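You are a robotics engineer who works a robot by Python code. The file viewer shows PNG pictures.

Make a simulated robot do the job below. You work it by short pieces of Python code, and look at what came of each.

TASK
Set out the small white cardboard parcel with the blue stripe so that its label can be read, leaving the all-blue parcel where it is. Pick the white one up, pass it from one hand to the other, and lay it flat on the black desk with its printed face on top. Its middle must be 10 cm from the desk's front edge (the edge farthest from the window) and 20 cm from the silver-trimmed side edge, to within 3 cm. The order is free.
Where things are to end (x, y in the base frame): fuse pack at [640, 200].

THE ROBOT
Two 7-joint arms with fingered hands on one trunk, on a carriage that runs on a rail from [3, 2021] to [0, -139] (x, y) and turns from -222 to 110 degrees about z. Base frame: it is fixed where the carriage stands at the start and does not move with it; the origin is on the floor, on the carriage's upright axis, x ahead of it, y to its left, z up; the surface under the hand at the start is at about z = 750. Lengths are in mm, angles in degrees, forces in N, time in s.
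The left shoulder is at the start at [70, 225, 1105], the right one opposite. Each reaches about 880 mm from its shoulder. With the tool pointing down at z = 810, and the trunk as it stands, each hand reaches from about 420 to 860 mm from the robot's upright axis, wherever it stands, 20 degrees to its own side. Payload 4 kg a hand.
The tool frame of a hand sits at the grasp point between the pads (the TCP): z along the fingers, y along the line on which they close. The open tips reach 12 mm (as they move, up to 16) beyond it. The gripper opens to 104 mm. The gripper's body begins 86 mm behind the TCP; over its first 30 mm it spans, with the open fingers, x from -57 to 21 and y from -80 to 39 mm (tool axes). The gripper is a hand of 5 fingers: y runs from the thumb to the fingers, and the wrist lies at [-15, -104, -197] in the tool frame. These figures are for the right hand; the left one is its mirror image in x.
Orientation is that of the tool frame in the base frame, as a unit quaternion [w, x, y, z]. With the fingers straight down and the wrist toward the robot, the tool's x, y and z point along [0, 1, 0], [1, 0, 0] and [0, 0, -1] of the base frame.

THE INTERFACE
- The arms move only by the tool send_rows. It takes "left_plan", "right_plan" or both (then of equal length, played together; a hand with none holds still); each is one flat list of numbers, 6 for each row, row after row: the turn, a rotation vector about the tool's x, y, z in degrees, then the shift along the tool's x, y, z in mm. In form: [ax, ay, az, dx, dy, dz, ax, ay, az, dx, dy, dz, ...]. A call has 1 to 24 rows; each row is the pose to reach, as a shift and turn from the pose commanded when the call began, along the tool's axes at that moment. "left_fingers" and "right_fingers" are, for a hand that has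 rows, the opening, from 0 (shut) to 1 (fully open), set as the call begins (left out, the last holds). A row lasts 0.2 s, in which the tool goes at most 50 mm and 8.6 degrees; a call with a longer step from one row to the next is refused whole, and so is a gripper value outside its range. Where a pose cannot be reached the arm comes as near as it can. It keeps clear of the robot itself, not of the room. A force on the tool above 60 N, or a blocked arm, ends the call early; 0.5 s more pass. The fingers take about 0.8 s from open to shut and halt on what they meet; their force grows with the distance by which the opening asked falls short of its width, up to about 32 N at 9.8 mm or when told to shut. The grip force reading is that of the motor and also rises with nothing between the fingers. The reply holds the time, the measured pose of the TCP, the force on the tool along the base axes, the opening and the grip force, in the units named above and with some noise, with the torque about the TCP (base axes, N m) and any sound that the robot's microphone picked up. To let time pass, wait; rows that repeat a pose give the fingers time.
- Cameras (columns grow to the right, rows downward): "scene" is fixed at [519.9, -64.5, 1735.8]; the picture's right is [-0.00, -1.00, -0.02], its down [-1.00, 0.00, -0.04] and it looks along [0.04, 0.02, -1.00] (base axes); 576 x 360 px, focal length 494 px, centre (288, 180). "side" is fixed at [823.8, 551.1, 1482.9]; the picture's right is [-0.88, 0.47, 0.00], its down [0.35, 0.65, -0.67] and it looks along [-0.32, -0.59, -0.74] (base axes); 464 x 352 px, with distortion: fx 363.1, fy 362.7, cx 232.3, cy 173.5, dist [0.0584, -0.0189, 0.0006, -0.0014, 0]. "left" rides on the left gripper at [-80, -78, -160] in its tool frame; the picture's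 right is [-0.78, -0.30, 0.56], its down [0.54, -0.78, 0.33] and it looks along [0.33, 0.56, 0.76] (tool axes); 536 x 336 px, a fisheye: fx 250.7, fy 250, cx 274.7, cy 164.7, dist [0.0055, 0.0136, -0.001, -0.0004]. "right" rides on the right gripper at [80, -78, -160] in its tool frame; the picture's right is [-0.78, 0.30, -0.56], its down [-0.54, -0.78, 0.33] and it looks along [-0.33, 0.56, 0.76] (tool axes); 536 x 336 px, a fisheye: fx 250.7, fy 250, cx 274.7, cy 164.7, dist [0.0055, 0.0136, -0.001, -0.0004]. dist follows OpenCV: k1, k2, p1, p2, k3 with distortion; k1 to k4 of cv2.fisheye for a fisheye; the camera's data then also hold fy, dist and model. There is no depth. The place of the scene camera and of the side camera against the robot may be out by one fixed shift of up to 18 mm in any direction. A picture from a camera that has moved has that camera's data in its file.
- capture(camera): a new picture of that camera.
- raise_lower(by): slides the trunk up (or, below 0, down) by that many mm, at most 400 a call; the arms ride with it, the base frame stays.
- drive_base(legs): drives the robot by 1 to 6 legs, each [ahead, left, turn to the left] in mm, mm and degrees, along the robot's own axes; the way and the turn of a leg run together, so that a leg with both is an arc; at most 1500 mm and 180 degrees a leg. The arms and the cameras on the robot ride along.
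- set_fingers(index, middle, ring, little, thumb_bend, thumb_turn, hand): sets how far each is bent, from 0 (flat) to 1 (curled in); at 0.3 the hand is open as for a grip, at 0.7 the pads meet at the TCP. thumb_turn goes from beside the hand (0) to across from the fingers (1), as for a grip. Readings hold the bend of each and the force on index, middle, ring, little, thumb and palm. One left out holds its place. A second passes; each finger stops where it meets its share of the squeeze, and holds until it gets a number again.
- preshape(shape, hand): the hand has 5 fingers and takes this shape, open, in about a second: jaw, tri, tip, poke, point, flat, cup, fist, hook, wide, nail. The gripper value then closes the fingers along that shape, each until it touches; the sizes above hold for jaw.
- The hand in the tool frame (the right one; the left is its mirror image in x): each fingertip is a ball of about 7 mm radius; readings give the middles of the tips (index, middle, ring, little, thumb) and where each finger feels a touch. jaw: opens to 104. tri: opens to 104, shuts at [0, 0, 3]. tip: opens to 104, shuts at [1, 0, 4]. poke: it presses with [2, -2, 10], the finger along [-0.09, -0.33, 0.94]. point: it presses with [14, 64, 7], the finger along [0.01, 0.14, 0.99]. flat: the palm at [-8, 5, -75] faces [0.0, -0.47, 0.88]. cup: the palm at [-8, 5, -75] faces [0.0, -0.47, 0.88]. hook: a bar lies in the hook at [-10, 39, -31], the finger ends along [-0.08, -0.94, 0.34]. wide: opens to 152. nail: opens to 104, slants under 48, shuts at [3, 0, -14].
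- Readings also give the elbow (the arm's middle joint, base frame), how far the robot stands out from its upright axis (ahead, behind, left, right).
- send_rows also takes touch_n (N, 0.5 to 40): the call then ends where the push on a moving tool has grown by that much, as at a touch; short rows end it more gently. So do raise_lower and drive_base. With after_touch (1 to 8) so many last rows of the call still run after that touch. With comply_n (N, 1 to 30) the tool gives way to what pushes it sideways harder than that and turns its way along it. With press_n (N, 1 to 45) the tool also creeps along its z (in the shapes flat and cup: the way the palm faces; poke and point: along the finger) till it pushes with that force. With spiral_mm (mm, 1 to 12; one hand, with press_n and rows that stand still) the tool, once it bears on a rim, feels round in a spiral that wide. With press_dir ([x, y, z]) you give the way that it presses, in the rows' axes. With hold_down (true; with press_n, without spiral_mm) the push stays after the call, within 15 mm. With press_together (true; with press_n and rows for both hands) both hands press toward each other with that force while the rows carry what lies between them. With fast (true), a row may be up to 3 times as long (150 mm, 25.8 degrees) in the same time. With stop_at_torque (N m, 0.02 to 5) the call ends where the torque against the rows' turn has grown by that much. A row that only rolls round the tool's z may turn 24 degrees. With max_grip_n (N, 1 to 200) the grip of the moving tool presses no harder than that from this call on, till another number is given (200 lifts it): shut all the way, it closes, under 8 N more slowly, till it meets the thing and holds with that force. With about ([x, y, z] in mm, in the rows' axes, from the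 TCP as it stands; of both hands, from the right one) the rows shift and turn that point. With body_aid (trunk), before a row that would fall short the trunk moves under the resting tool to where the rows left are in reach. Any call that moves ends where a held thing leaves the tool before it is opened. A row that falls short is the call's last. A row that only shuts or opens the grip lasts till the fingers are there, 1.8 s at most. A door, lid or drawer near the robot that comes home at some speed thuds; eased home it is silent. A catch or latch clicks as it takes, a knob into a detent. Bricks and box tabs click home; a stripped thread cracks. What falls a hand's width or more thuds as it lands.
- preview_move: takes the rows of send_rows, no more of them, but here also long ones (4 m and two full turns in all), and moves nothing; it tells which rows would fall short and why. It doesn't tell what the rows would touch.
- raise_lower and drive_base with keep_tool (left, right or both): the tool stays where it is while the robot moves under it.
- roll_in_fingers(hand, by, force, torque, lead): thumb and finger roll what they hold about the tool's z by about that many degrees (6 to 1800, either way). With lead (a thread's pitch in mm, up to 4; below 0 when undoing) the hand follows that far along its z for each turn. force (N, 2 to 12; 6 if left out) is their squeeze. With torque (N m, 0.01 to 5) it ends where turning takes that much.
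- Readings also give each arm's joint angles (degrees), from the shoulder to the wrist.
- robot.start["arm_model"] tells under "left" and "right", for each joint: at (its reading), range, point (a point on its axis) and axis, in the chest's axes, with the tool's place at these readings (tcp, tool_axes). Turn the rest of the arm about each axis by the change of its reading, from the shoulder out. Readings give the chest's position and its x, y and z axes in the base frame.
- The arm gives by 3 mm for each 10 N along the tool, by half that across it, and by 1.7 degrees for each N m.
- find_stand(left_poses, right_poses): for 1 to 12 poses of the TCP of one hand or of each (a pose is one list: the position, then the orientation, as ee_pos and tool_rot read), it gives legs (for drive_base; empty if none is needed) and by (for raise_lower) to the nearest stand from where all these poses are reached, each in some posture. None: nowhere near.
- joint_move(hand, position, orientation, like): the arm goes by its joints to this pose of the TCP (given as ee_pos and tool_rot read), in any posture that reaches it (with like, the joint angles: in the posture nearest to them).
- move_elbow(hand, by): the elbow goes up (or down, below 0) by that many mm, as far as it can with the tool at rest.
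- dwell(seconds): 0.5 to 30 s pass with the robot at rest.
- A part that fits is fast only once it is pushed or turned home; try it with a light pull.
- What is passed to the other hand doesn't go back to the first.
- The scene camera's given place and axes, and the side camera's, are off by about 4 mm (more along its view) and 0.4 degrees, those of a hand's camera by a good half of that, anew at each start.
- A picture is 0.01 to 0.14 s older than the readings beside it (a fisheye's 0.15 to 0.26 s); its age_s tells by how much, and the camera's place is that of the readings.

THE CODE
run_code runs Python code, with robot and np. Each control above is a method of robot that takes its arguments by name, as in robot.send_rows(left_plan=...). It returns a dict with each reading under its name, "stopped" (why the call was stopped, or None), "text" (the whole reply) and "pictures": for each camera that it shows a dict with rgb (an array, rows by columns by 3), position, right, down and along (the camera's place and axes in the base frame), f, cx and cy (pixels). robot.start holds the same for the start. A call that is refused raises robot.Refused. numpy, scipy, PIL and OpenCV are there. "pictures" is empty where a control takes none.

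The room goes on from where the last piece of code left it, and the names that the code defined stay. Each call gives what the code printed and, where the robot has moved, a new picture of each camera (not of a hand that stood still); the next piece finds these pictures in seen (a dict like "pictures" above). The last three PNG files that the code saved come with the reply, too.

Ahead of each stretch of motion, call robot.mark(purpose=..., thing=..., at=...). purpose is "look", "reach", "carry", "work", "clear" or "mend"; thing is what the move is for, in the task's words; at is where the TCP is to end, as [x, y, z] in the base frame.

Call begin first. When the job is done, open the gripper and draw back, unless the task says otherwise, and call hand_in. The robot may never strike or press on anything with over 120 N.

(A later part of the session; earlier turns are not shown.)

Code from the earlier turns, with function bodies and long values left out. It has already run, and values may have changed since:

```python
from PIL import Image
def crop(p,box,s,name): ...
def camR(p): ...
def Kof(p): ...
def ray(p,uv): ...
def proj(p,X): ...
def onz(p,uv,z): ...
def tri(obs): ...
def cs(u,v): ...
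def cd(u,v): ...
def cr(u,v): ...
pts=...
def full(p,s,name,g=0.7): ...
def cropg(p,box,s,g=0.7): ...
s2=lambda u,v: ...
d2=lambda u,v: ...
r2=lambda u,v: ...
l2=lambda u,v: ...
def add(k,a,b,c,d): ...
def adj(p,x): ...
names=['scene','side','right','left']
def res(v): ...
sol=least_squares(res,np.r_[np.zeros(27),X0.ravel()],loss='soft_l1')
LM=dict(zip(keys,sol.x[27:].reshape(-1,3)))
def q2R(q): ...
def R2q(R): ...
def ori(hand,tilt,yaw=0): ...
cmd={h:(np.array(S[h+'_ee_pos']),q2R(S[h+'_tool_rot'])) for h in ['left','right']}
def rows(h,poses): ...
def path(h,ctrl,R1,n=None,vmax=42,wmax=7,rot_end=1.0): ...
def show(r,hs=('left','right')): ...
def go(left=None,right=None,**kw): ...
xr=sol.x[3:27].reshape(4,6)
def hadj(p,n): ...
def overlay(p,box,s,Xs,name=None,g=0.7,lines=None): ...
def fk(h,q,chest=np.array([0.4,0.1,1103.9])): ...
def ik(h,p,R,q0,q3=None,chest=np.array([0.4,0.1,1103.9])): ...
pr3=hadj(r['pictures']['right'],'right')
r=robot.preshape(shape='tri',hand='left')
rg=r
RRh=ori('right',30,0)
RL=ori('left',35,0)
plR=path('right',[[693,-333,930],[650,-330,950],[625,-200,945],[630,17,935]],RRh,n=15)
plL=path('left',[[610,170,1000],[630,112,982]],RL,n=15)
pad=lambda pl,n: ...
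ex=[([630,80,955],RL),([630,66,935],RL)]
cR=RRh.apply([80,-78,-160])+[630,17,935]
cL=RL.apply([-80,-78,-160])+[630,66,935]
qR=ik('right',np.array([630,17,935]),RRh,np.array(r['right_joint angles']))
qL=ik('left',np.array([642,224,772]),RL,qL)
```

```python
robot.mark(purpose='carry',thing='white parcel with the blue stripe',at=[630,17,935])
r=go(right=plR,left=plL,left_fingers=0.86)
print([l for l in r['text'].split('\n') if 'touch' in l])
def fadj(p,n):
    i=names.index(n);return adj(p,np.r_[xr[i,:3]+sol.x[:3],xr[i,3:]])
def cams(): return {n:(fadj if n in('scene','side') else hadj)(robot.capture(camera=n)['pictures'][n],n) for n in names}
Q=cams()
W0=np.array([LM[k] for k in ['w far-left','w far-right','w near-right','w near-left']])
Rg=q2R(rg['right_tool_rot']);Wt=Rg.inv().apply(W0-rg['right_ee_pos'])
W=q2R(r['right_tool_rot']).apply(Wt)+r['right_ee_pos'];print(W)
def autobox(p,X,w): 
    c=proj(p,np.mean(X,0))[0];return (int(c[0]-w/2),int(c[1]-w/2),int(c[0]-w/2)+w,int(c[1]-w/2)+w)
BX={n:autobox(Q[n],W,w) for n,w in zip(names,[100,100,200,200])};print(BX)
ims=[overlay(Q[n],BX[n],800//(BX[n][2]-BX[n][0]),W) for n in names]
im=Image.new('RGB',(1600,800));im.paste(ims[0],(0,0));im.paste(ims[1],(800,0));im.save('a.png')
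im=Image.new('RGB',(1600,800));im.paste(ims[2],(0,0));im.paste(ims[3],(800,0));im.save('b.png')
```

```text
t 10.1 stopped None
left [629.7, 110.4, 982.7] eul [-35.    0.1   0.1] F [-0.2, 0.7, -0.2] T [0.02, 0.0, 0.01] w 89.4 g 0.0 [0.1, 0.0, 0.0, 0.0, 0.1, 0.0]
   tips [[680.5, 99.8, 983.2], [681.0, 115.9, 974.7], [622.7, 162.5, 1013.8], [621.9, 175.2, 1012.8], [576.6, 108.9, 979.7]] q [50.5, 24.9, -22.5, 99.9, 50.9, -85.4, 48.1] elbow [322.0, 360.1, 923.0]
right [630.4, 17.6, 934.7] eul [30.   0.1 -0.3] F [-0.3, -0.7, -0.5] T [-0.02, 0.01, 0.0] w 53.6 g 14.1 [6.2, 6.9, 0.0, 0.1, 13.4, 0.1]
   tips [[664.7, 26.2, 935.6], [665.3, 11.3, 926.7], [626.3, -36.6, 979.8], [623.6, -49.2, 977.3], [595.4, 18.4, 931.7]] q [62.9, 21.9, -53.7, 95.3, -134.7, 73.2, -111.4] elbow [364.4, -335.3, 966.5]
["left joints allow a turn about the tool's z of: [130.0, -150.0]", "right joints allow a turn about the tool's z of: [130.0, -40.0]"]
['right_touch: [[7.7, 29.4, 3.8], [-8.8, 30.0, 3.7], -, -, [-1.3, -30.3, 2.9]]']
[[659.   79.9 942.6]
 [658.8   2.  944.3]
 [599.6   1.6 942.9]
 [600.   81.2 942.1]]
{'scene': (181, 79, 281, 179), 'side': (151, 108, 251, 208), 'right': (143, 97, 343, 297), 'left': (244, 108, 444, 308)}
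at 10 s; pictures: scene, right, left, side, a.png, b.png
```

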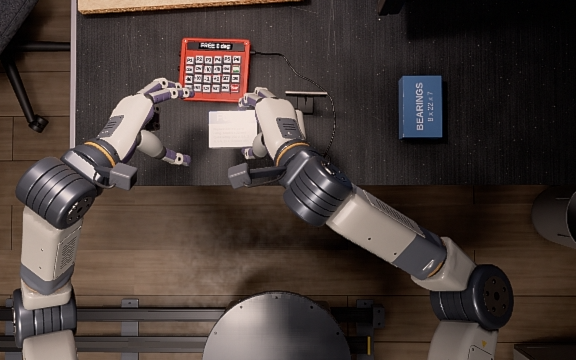

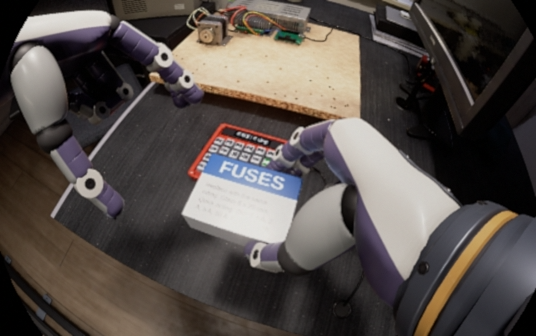

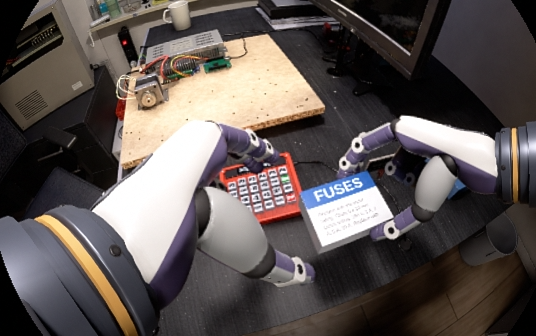

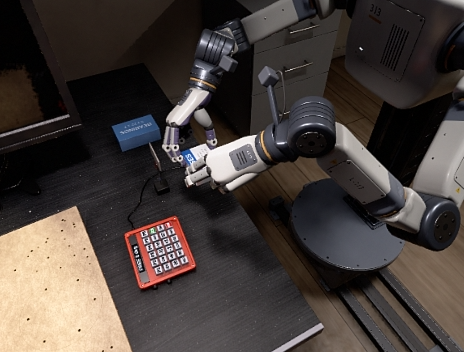

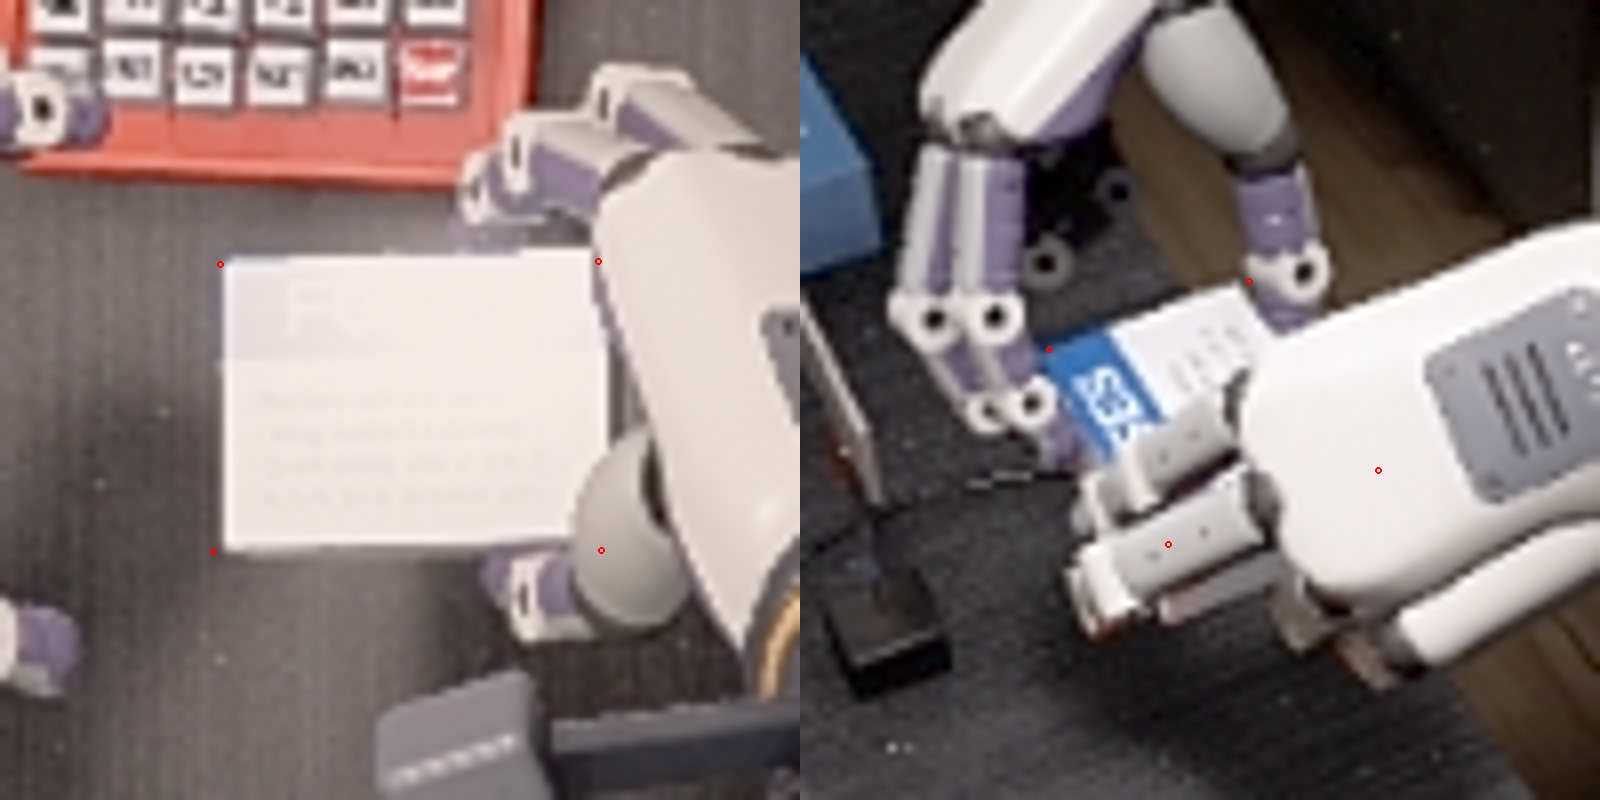

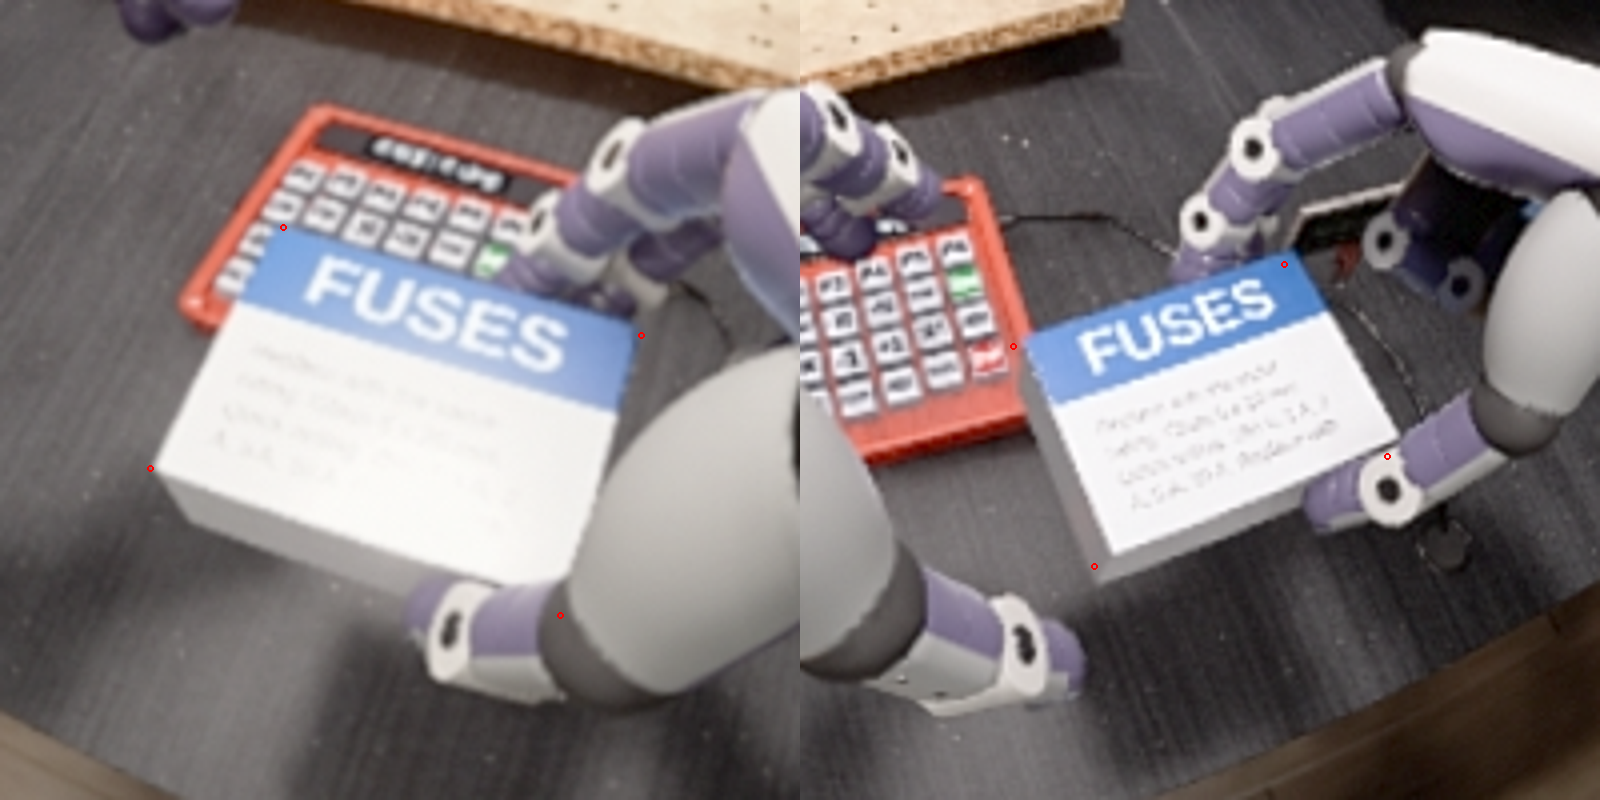

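```python
def bx(n,u,v):
    b=BX[n];s=800//(b[2]-b[0]);return (b[0]+u/s-.5,b[1]+v/s-.5)
ob={'fl':{'scene':(224,259),'right':(285,228),'left':(225,338)},'fr':{'scene':(600,247),'right':(638,330),'left':(497,251)},'nl':{'scene':(223,551),'right':(160,470),'left':(314,554)}}
for k,o in ob.items():
    print(k,*tri([(Q[n],bx(n,*uv)) for n,uv in o.items()]),[ (n,onz(Q[n],bx(n,*uv),943)) for n,uv in o.items()])
print(onz(Q['left'],bx('left',600,437),943))
tR=q2R(r['right_tool_rot']).apply(np.array(r['right_fingertips']))+r['right_ee_pos']
tL=q2R(r['left_tool_rot']).apply(np.array(r['left_fingertips']))+r['left_ee_pos']
X=list(tR[[0,1,4]])+list(tL[[0,1,4]])+[LM[k] for k in ['green','red','P1','k41','ring','signL']]
overlay(Q['left'],(200,110,460,320),5,X,'a.png');overlay(Q['right'],(60,60,320,290),5,X,'b.png');overlay(Q['scene'],(150,60,300,180),8,X,'c.png')
```

```text
fl [658.6  78.1 945.7] [np.float64(1.1), np.float64(1.2), np.float64(0.8)] [('scene', array([660. ,  79.1, 943. ])), ('right', array([658.9,  79.4, 943. ])), ('left', array([660.2,  76.5, 943. ]))]
fr [659.    1.5 949.2] [np.float64(1.9), np.float64(2.6), np.float64(1.6)] [('scene', array([662. ,   1.8, 943. ])), ('right', array([660.6,   2.9, 943. ])), ('left', array([662.3,  -4.4, 943. ]))]
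nl [599.6  77.7 947.4] [np.float64(0.6), np.float64(0.7), np.float64(0.7)] [('scene', array([600. ,  79.1, 943. ])), ('right', array([600.2,  79. , 943. ])), ('left', array([601.2,  76.2, 943. ]))]
[603.1  -4.3 943. ]
at 10 s; pictures: a.png, b.png, c.png
```

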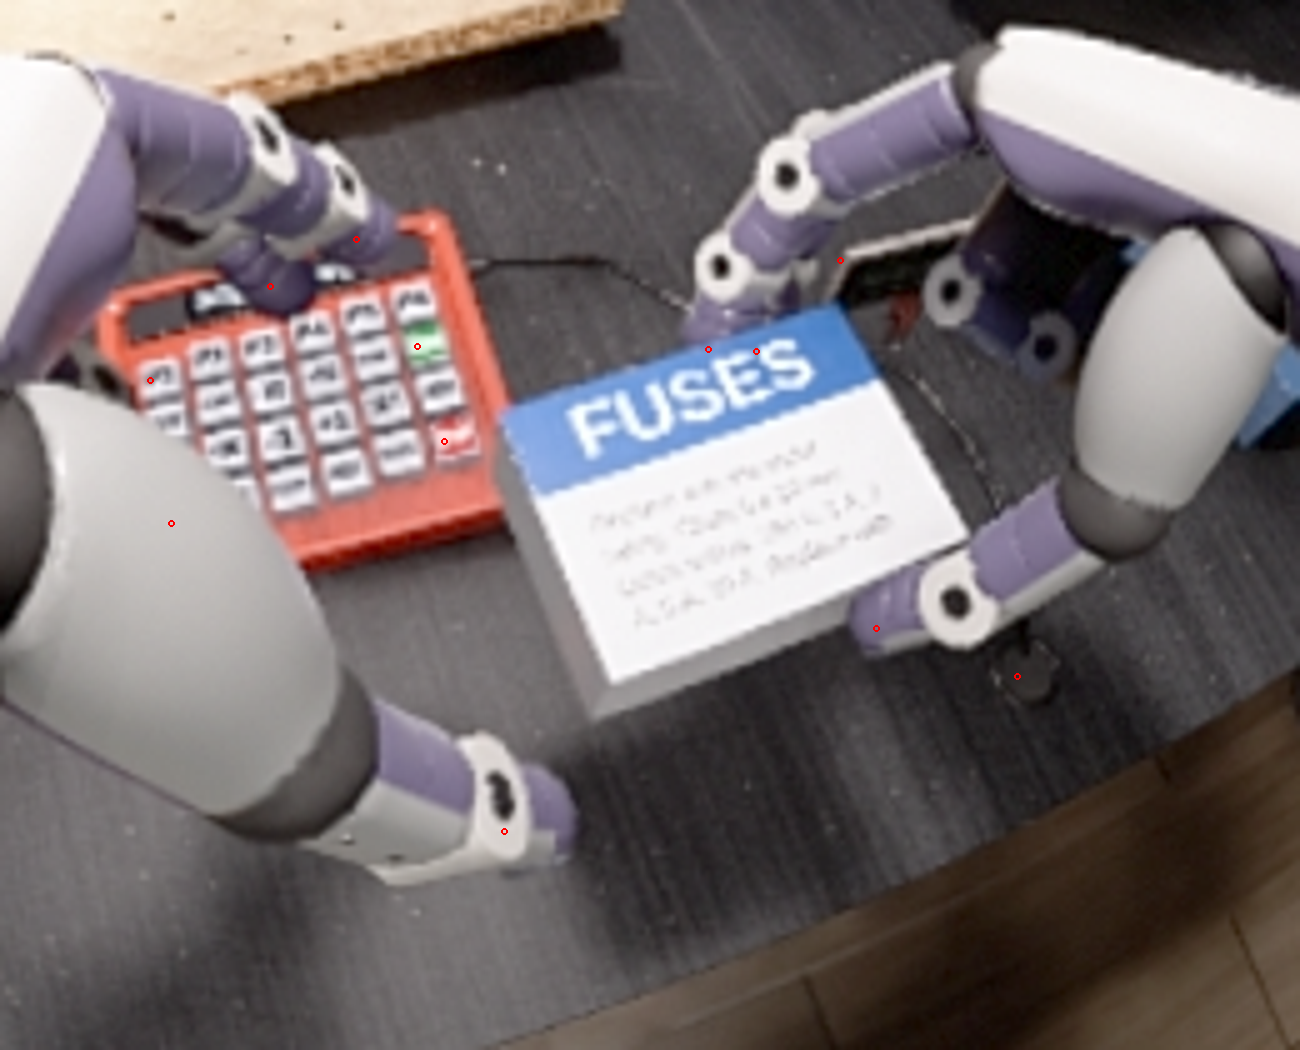

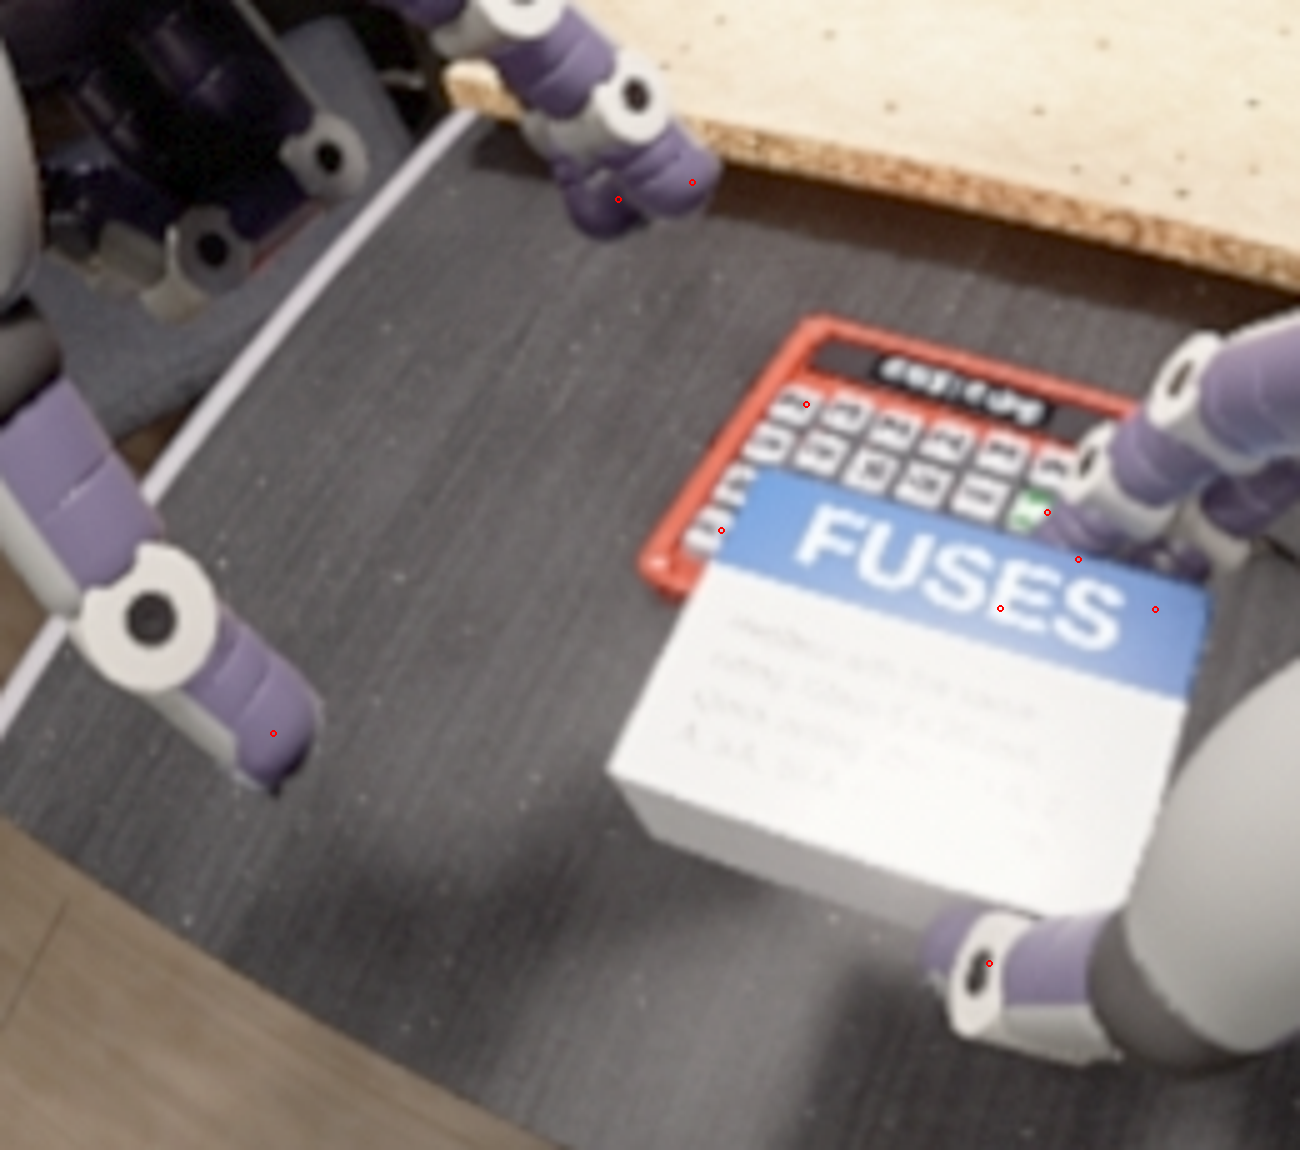

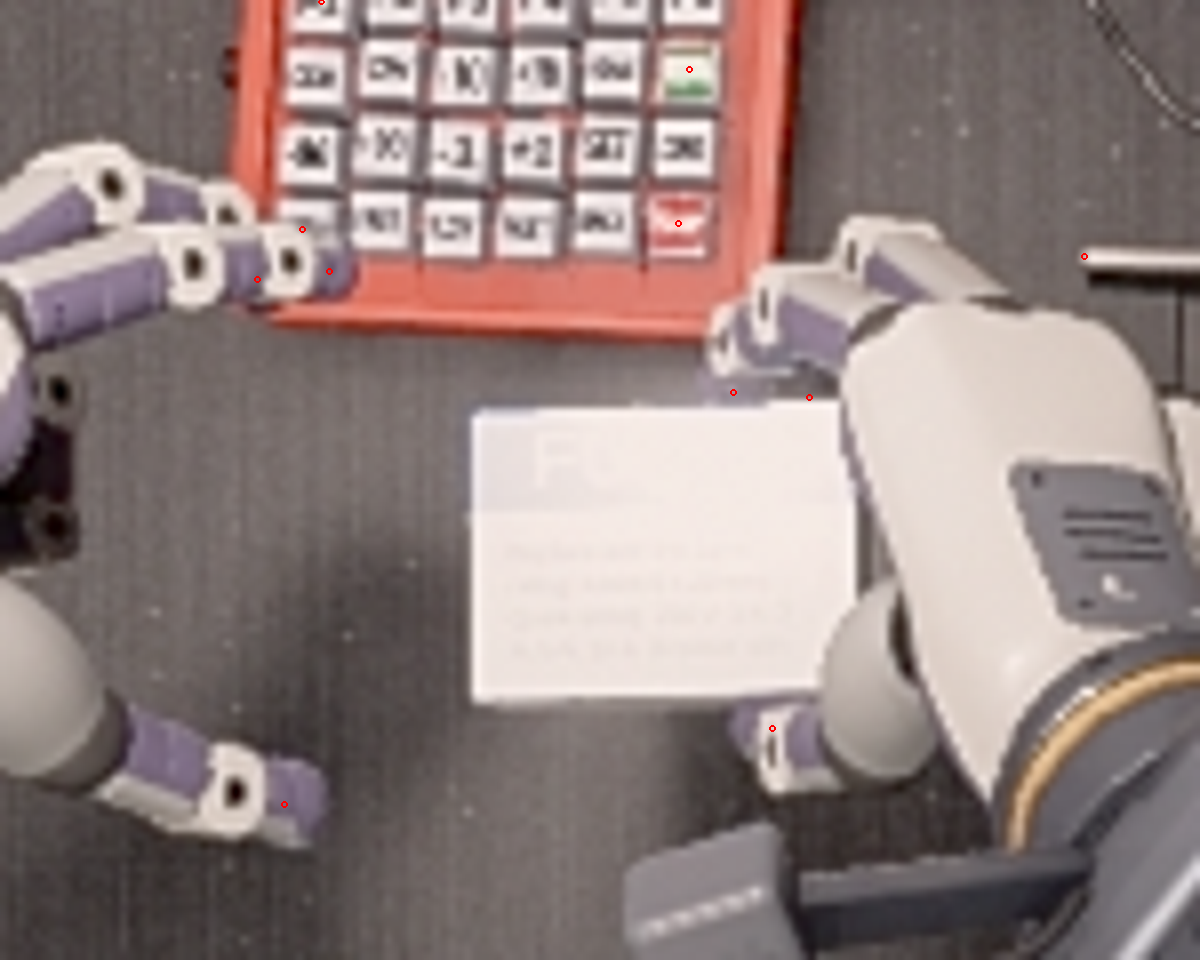

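```python
RL=ori('left',35,1.0)
pl=path('left',[[630.5,80,957],[630.5,63,935]],RL,n=5)
print(robot.preview_move(left_plan=rows('left',pl))['text'].split('\n')[0])
robot.mark(purpose='reach',thing='white parcel with the blue stripe (handover to the left hand)',at=[630.5,63,935])
r=go(left=pl);show(r,['right'])
Q=cams()
ims=[cropg(Q[n],b,s) for n,b,s in [('right',(143,97,343,297),4),('left',(180,100,380,300),4)]]
im=Image.new('RGB',(1600,800));im.paste(ims[0],(0,0));im.paste(ims[1],(800,0));im.save('b.png')
cropg(Q['scene'],(160,70,300,200),7,1).save('a.png')
```

```text
every row is in reach
t 11.7 stopped None
left [629.6, 61.9, 935.9] eul [-35.    0.2   1. ] F [-0.6, 0.1, 0.2] T [-0.01, 0.01, -0.03] w 89.4 g 0.0 [0.0, 0.1, 0.0, 0.1, 0.1, 0.1]
   tips [[680.6, 52.1, 936.3], [680.8, 68.2, 927.7], [621.8, 113.9, 967.0], [620.8, 126.5, 966.1], [576.5, 59.5, 933.0]] q [46.5, 20.4, -27.4, 99.9, 43.2, -80.6, 51.5] elbow [317.7, 335.0, 896.2]
["left joints allow a turn about the tool's z of: [150.0, -150.0]"]
t 11.7 stopped None
right [629.9, 18.7, 933.7] eul [30.  -0.1  0.3] F [-0.4, -0.1, 0.2] T [0.01, 0.0, 0.02] w 53.9 g 14.2 [6.4, 6.7, 0.0, 0.0, 13.2, 0.0]
   tips [[664.1, 27.7, 934.7], [664.8, 12.7, 925.8], [626.2, -35.5, 978.7], [623.7, -48.2, 976.3], [595.0, 19.9, 931.0]] q [62.9, 22.0, -53.7, 95.3, -134.2, 73.0, -112.0] elbow [364.4, -335.3, 966.5]
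["left joints allow a turn about the tool's z of: [150.0, -150.0]"]
at 12 s; pictures: scene, left, side, b.png, a.png
```

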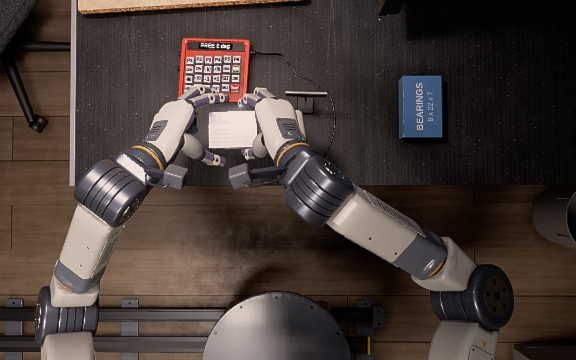

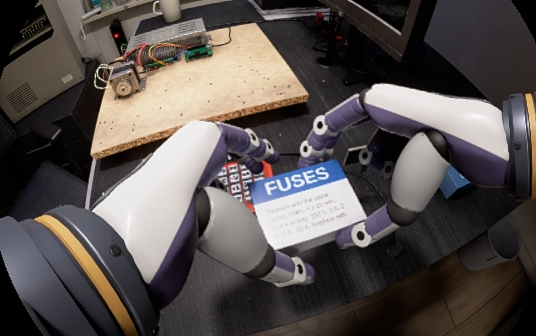

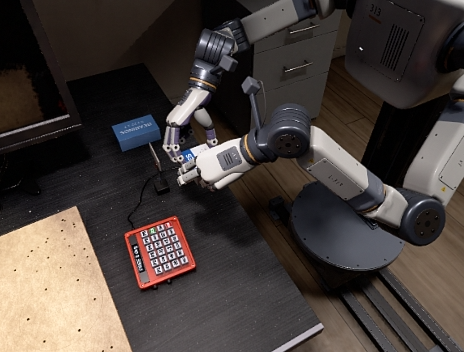

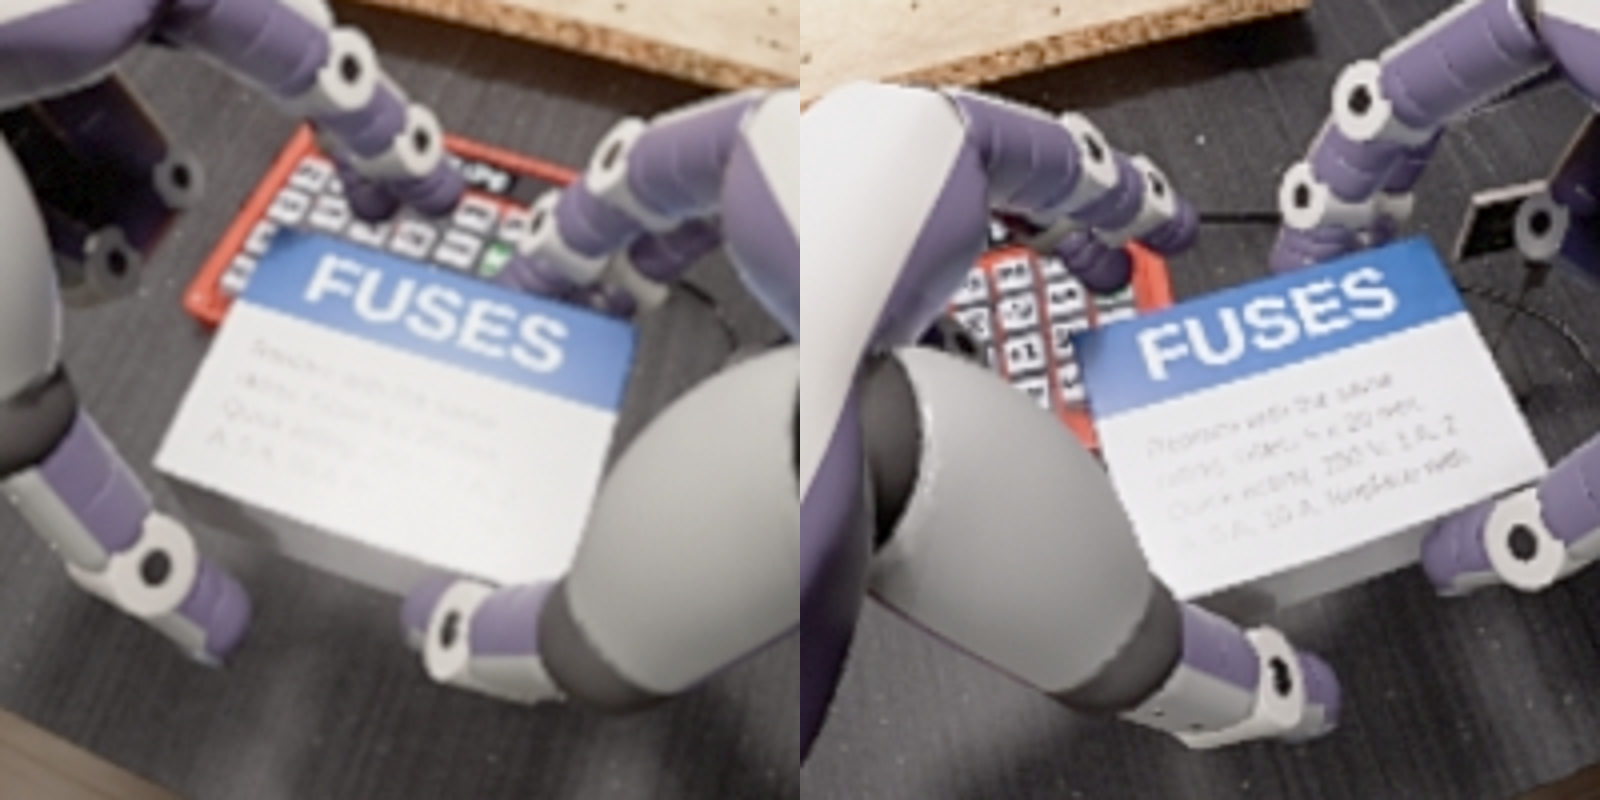

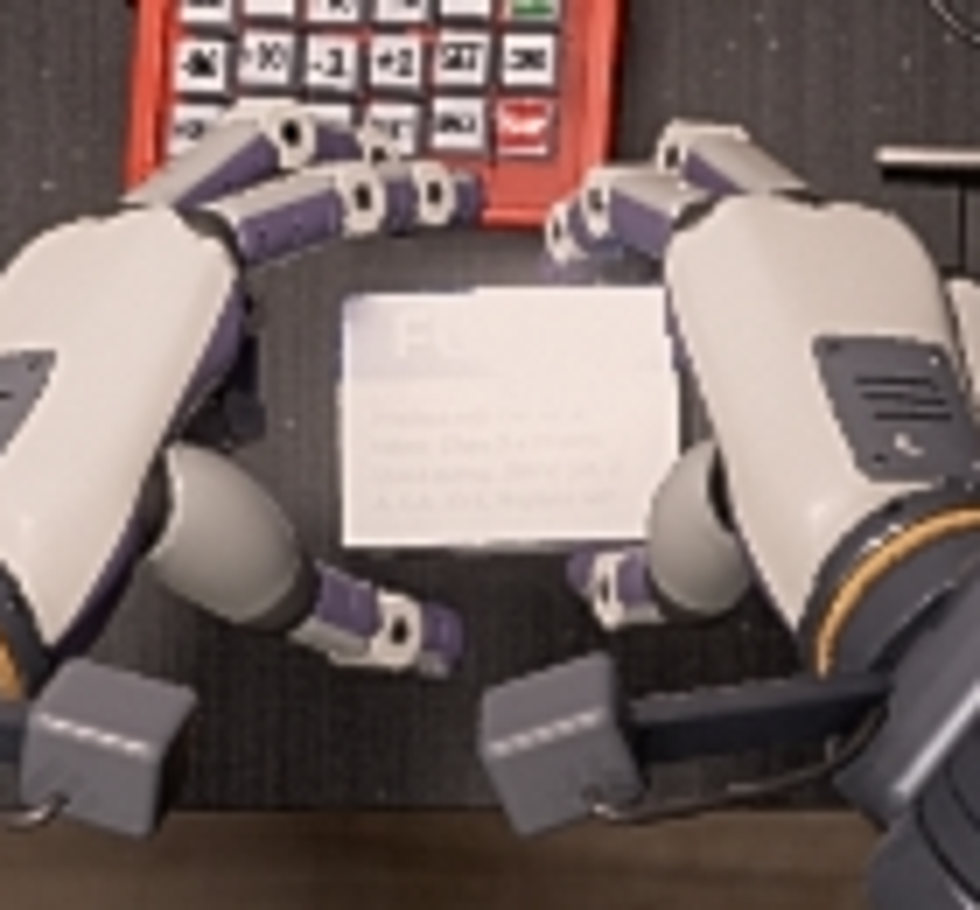

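```python
r=go(left=[cmd['left']],left_fingers=0.0,max_grip_n=14);show(r,['right'])
print([l for l in r['text'].split('\n') if 'touch' in l])
```

```text
t 13.8 stopped None
left [630.9, 61.5, 935.6] eul [-35.    0.2   1. ] F [-0.1, -0.8, -0.2] T [0.01, -0.02, 0.04] w 53.6 g 14.1 [7.1, 6.6, 0.0, 0.0, 13.7, 0.1]
   tips [[663.8, 53.5, 937.2], [664.7, 66.7, 927.0], [623.1, 116.6, 972.7], [621.9, 130.3, 969.9], [594.8, 59.5, 933.8]] q [46.5, 20.4, -27.4, 99.8, 43.2, -80.5, 51.4] elbow [314.7, 336.1, 895.6]
["left joints allow a turn about the tool's z of: [150.0, -150.0]"]
t 13.8 stopped None
right [629.8, 18.7, 933.5] eul [30.   0.1  0.3] F [0.2, 0.1, 0.1] T [0.03, 0.01, -0.01] w 53.6 g 13.9 [6.7, 6.8, 0.0, 0.0, 13.3, 0.1]
   tips [[664.1, 27.7, 934.4], [664.7, 12.7, 925.5], [626.2, -35.5, 978.5], [623.7, -48.2, 976.1], [594.9, 19.9, 930.9]] q [62.9, 22.0, -53.7, 95.3, -134.2, 73.0, -112.0] elbow [364.4, -335.3, 966.5]
["left joints allow a turn about the tool's z of: [150.0, -150.0]"]
['left_touch: [[-7.6, 29.5, 3.2], [9.0, 28.6, 4.5], -, -, [0.2, -31.2, 3.3]]', 'right_touch: [[8.1, 30.0, 4.2], [-8.7, 30.5, 4.5], -, -, [0.2, -29.6, 2.7]]']
at 14 s; pictures: scene, left, side
```

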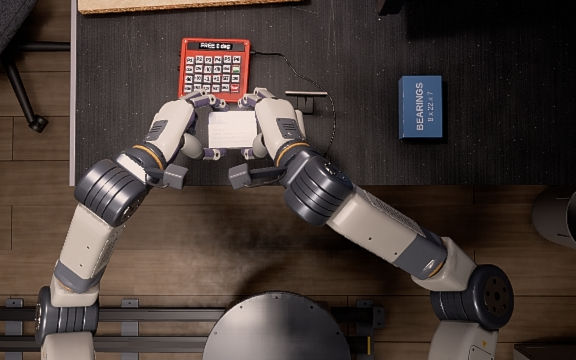

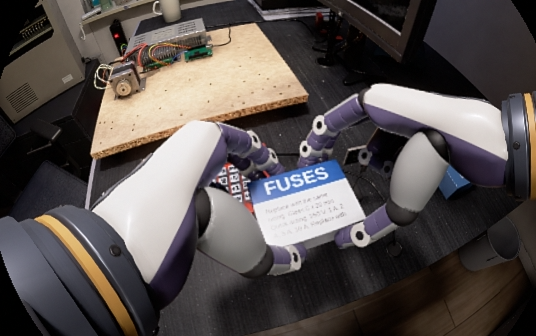

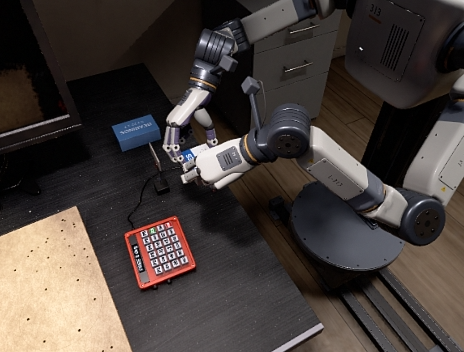

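```python
RL0=ori('left',35,0)
n=11
plR=path('right',[[625,-30,1000],[590,-200,1020]],ori('right',15,0),n=n)
plL=path('left',[[630.5,63,935],[636,200,935],[642.5,222,860],[642.5,222,788]],RL0,n=n-2)
plL=[cmd['left']]*2+plL
for a,b in zip(plR,plL): print(a[0],b[0])
pv=robot.preview_move(right_plan=rows('right',plR),left_plan=rows('left',plL))['text'];print(pv)
assert pv.startswith('every row')
robot.mark(purpose='clear',thing='white parcel with the blue stripe (right hand lets go)',at=[630,17,935])
r=go(right=[cmd['right']],right_fingers=0.86);show(r,['left'])
if r['right_gripper_width']>75 and r['left_gripper_force']>8 and 50<r['left_gripper_width']<60:
    robot.mark(purpose='carry',thing='white parcel with the blue stripe',at=[642.5,222,771])
    r=go(right=plR,left=plL)
```

```text
[629.1   9.3 944.4] [630.5  63.  935. ]
[627.3  -3.7 956.8] [630.5  63.  935. ]
[624.3 -22.1 969.8] [631.2  78.9 934. ]
[620.4 -44.7 981.9] [632.4 103.  930.3]
[615.7 -70.2 992.3] [634.1 132.4 922.2]
[ 610.6  -97.  1000.8] [636.2 163.1 907.6]
[ 605.4 -123.6 1007.4] [638.5 190.4 885.4]
[ 600.5 -148.6 1012.4] [640.5 209.2 857.1]
[ 596.  -170.6 1016.1] [641.8 218.5 828.2]
[ 592.4 -188.1 1018.5] [642.4 221.5 804. ]
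[ 590. -200. 1020.] [642.5 222.  788. ]
every row is in reach
left fingertips at the last pose, as now bent (base frame): [[674.0, 212.0, 790.0], [675.0, 225.0, 780.0], [634.0, 276.0, 825.0], [633.0, 289.0, 823.0], [605.0, 219.0, 786.0]]
right fingertips at the last pose, as now bent (base frame): [[624.0, -190.0, 1018.0], [625.0, -207.0, 1014.0], [586.0, -240.0, 1077.0], [584.0, -253.0, 1078.0], [555.0, -198.0, 1017.0]]
t 15.4 stopped None
right [629.8, 18.6, 933.8] eul [30.  -0.1  0.3] F [-0.4, 0.4, 0.8] T [0.01, 0.0, -0.01] w 89.4 g 0.0 [0.0, 0.0, 0.0, 0.1, 0.1, 0.1]
   tips [[681.2, 28.0, 934.6], [682.1, 13.5, 926.0], [622.2, -31.3, 970.8], [622.1, -43.7, 970.2], [576.2, 19.2, 931.5]] q [62.9, 22.0, -53.7, 95.3, -134.2, 73.0, -112.0] elbow [361.2, -338.0, 969.8]
["right joints allow a turn about the tool's z of: [130.0, -40.0]"]
t 15.4 stopped None
left [630.9, 61.7, 935.5] eul [-35.    0.2   1. ] F [0.1, -0.5, 0.4] T [-0.02, 0.01, 0.02] w 53.4 g 14.2 [7.0, 6.5, 0.1, 0.0, 13.6, 0.0]
   tips [[663.8, 53.7, 937.1], [664.7, 66.9, 926.9], [624.6, 119.2, 974.1], [624.1, 132.2, 970.9], [594.8, 59.7, 933.7]] q [46.5, 20.4, -27.4, 99.8, 43.2, -80.5, 51.4] elbow [314.7, 336.1, 895.6]
["right joints allow a turn about the tool's z of: [130.0, -40.0]"]
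t 18.0 stopped None
left [641.0, 220.6, 788.6] eul [-35.    0.1   0.1] F [0.4, 0.5, -0.2] T [0.0, 0.02, 0.01] w 53.4 g 13.8 [7.0, 6.4, 0.0, 0.1, 13.4, 0.0]
   tips [[673.7, 212.1, 790.3], [674.9, 225.2, 780.1], [635.6, 278.2, 827.2], [635.3, 291.2, 824.0], [604.9, 219.2, 786.7]] q [30.1, 32.1, -16.5, 86.1, 58.8, -63.0, 22.5] elbow [232.8, 402.3, 859.0]
right [590.0, -199.6, 1018.8] eul [15.2 -0.1 -0.2] F [-0.2, 0.6, 0.3] T [0.04, -0.01, 0.0] w 89.4 g 0.1 [0.0, 0.0, 0.0, 0.1, 0.0, 0.1]
   tips [[641.5, -190.7, 1017.3], [642.3, -207.0, 1012.6], [582.5, -237.9, 1065.5], [581.8, -250.5, 1069.9], [536.4, -199.1, 1016.4]] q [69.9, 46.8, -44.0, 105.9, -116.2, 88.3, -128.9] elbow [303.3, -464.0, 1033.7]
["left joints allow a turn about the tool's z of: [90.0, -140.0]", "right joints allow a turn about the tool's z of: [160.0, -30.0]"]
at 18 s; pictures: scene, right, left, side
```

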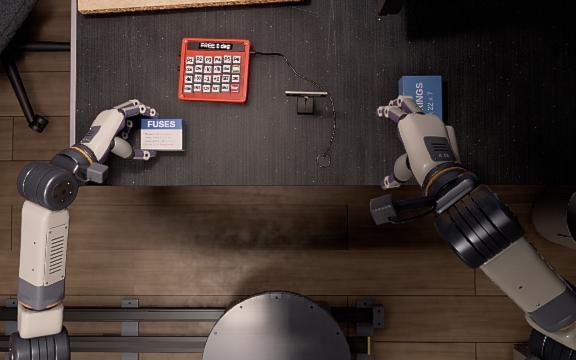

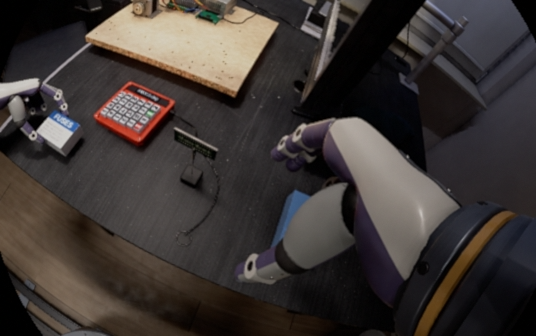

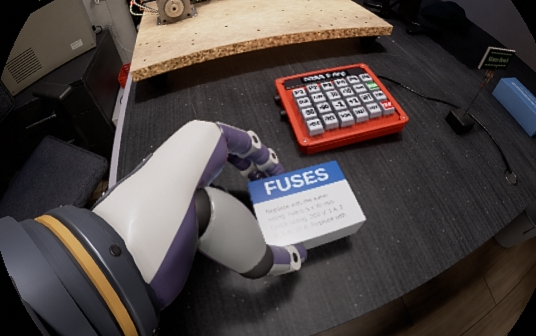

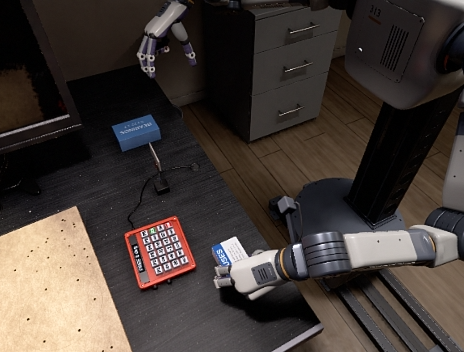

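```python
Q=cams()
print([onz(Q['scene'],uv,797) for uv in [(140.5,119),(182,119),(182,149.5)]])
pl=[([642.5,222,z],RL0) for z in [783,778,774,771,768,765,762]]
r=go(left=pl,touch_n=3)
Q=cams()
cropg(Q['left'],(200,110,400,290),5).save('a.png');cropg(Q['right'],(10,80,110,180),8).save('b.png')
```

```text
[array([670.5, 238.5, 797. ]), array([670. , 157.4, 797. ]), array([610.7, 157.2, 797. ])]
t 19.6 stopped stopped in row 6 (left hand): the force on the tool changed by as much as was asked; the commanded pose now lies on the row's line, as far along as the tool got
left [642.3, 220.1, 773.9] eul [-35.    0.1   0.1] F [-0.1, -0.3, 1.2] T [-0.01, -0.04, -0.01] w 53.4 g 13.4 [7.2, 6.4, 0.1, 0.1, 13.5, 0.0]
   tips [[676.0, 210.5, 775.6], [676.2, 224.7, 765.4], [636.9, 277.7, 812.5], [636.6, 290.7, 809.3], [606.2, 218.7, 772.0]] q [29.1, 31.6, -16.7, 84.9, 58.6, -61.3, 21.2] elbow [228.1, 398.0, 859.7]
["left joints allow a turn about the tool's z of: [90.0, -140.0]", "stopped in row 6 (left hand): the force on the tool changed by as much as was asked; the commanded pose now lies on the row's line, as far along as the tool got"]
at 20 s; pictures: scene, left, side, a.png, b.png
```

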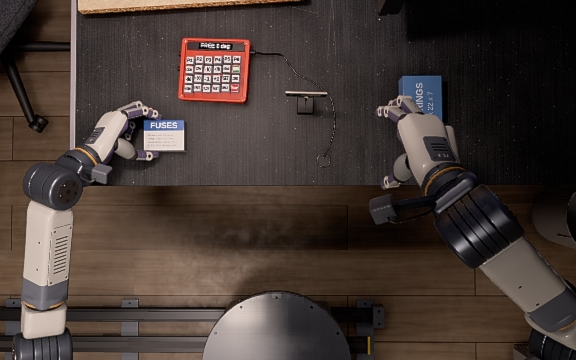

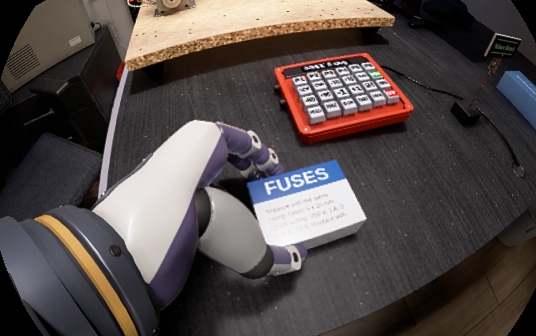

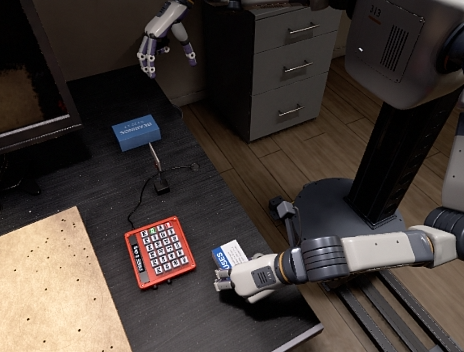

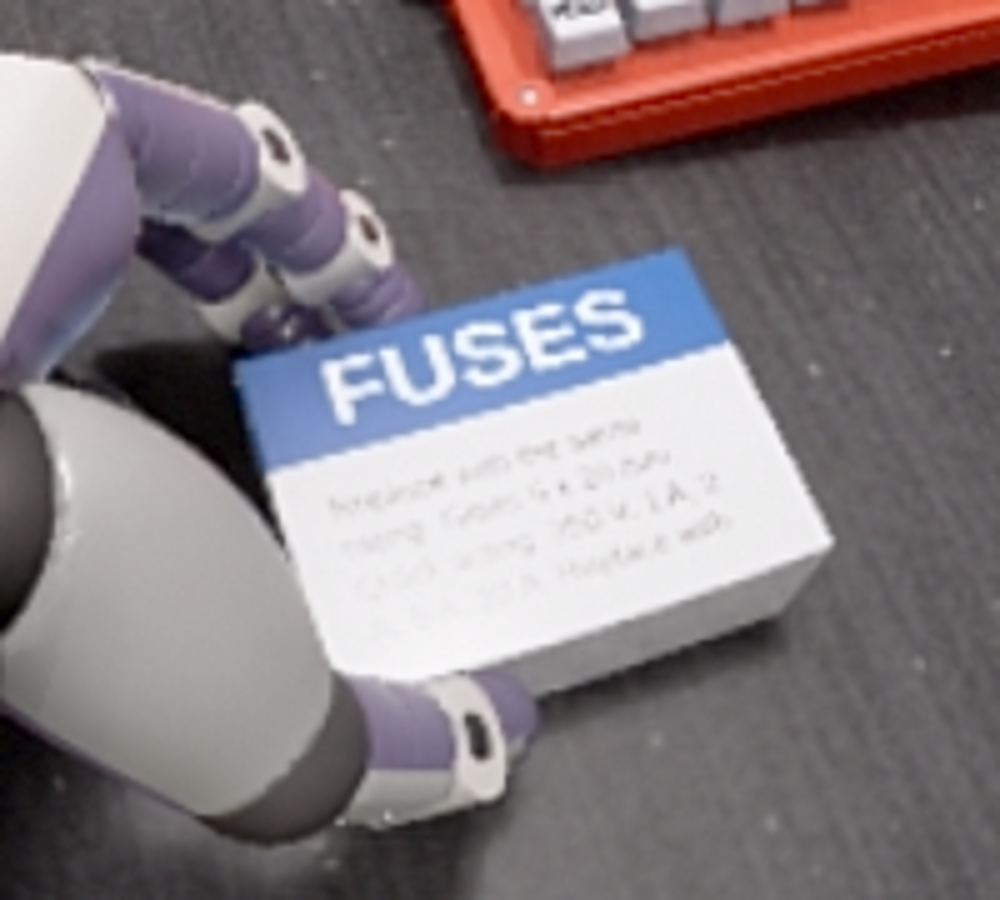

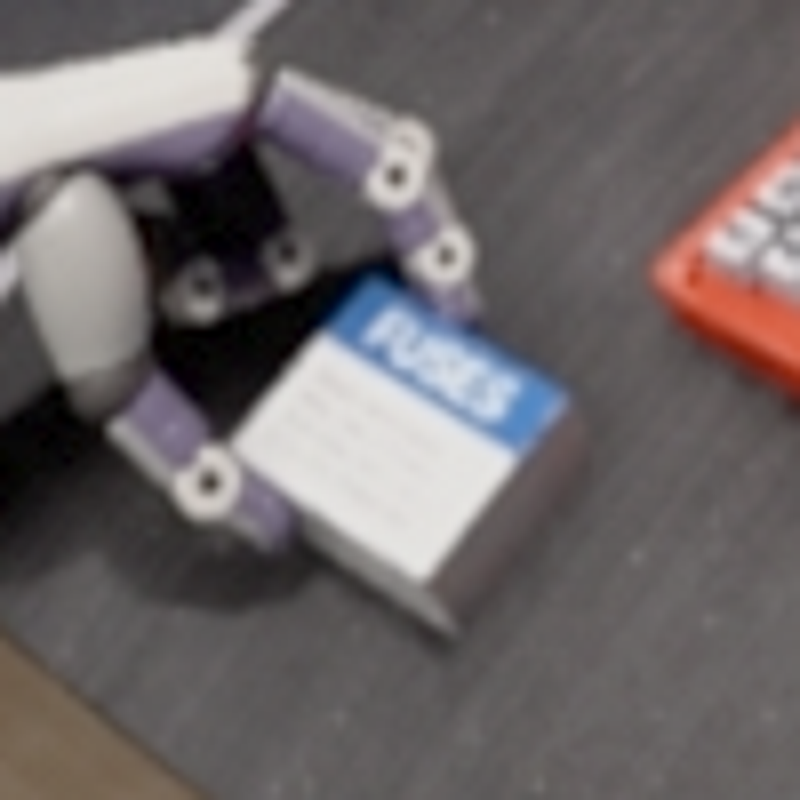

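```python
robot.mark(purpose='clear',thing='white parcel with the blue stripe',at=[600,275,940])
r=go(left=[cmd['left']],left_fingers=0.86)
if r['left_gripper_width']>78:
    pl=path('left',[[642,240,860],[600,275,940]],ori('left',20,0))
    pv=robot.preview_move(left_plan=rows('left',pl))['text'];print(pv)
    if pv.startswith('every'): r=go(left=pl,left_fingers=1.0)
Q=cams()
cropg(Q['scene'],(60,90,220,200),8,0.9).save('a.png');cropg(Q['side'],(100,100,340,352),4).save('b.png')
```

```text
t 21.0 stopped None
left [642.4, 220.1, 773.6] eul [-35.    0.1   0.1] F [-0.3, 0.3, -0.3] T [0.0, 0.0, -0.01] w 89.1 g 0.0 [0.0, 0.0, 0.1, 0.0, 0.0, 0.0]
   tips [[694.4, 210.8, 775.7], [694.0, 225.5, 765.3], [635.3, 274.0, 806.5], [634.0, 285.6, 803.7], [589.3, 218.4, 771.2]] q [29.1, 31.6, -16.7, 84.9, 58.6, -61.3, 21.2] elbow [228.1, 398.0, 859.7]
["left joints allow a turn about the tool's z of: [90.0, -140.0]"]
every row is in reach
left fingertips at the last pose, as now bent (base frame): [[651.0, 266.0, 939.0], [651.0, 283.0, 933.0], [592.0, 319.0, 984.0], [590.0, 332.0, 985.0], [546.0, 275.0, 937.0]]
t 22.8 stopped None
left [597.9, 275.9, 940.2] eul [-20.   -0.2   0. ] F [0.1, -0.8, 0.0] T [-0.04, -0.01, 0.0] w 101.7 g 0.0 [0.0, 0.1, 0.0, 0.0, 0.1, 0.1]
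   tips [[657.2, 266.8, 940.2], [657.0, 281.5, 933.8], [591.1, 319.1, 984.4], [589.0, 331.1, 985.9], [539.6, 275.2, 938.5]] q [42.4, 43.7, -16.0, 102.8, 57.8, -86.2, 32.6] elbow [249.5, 457.2, 932.9]
["left joints allow a turn about the tool's z of: [130.0, -170.0]"]
at 23 s; pictures: scene, left, side, a.png, b.png
```

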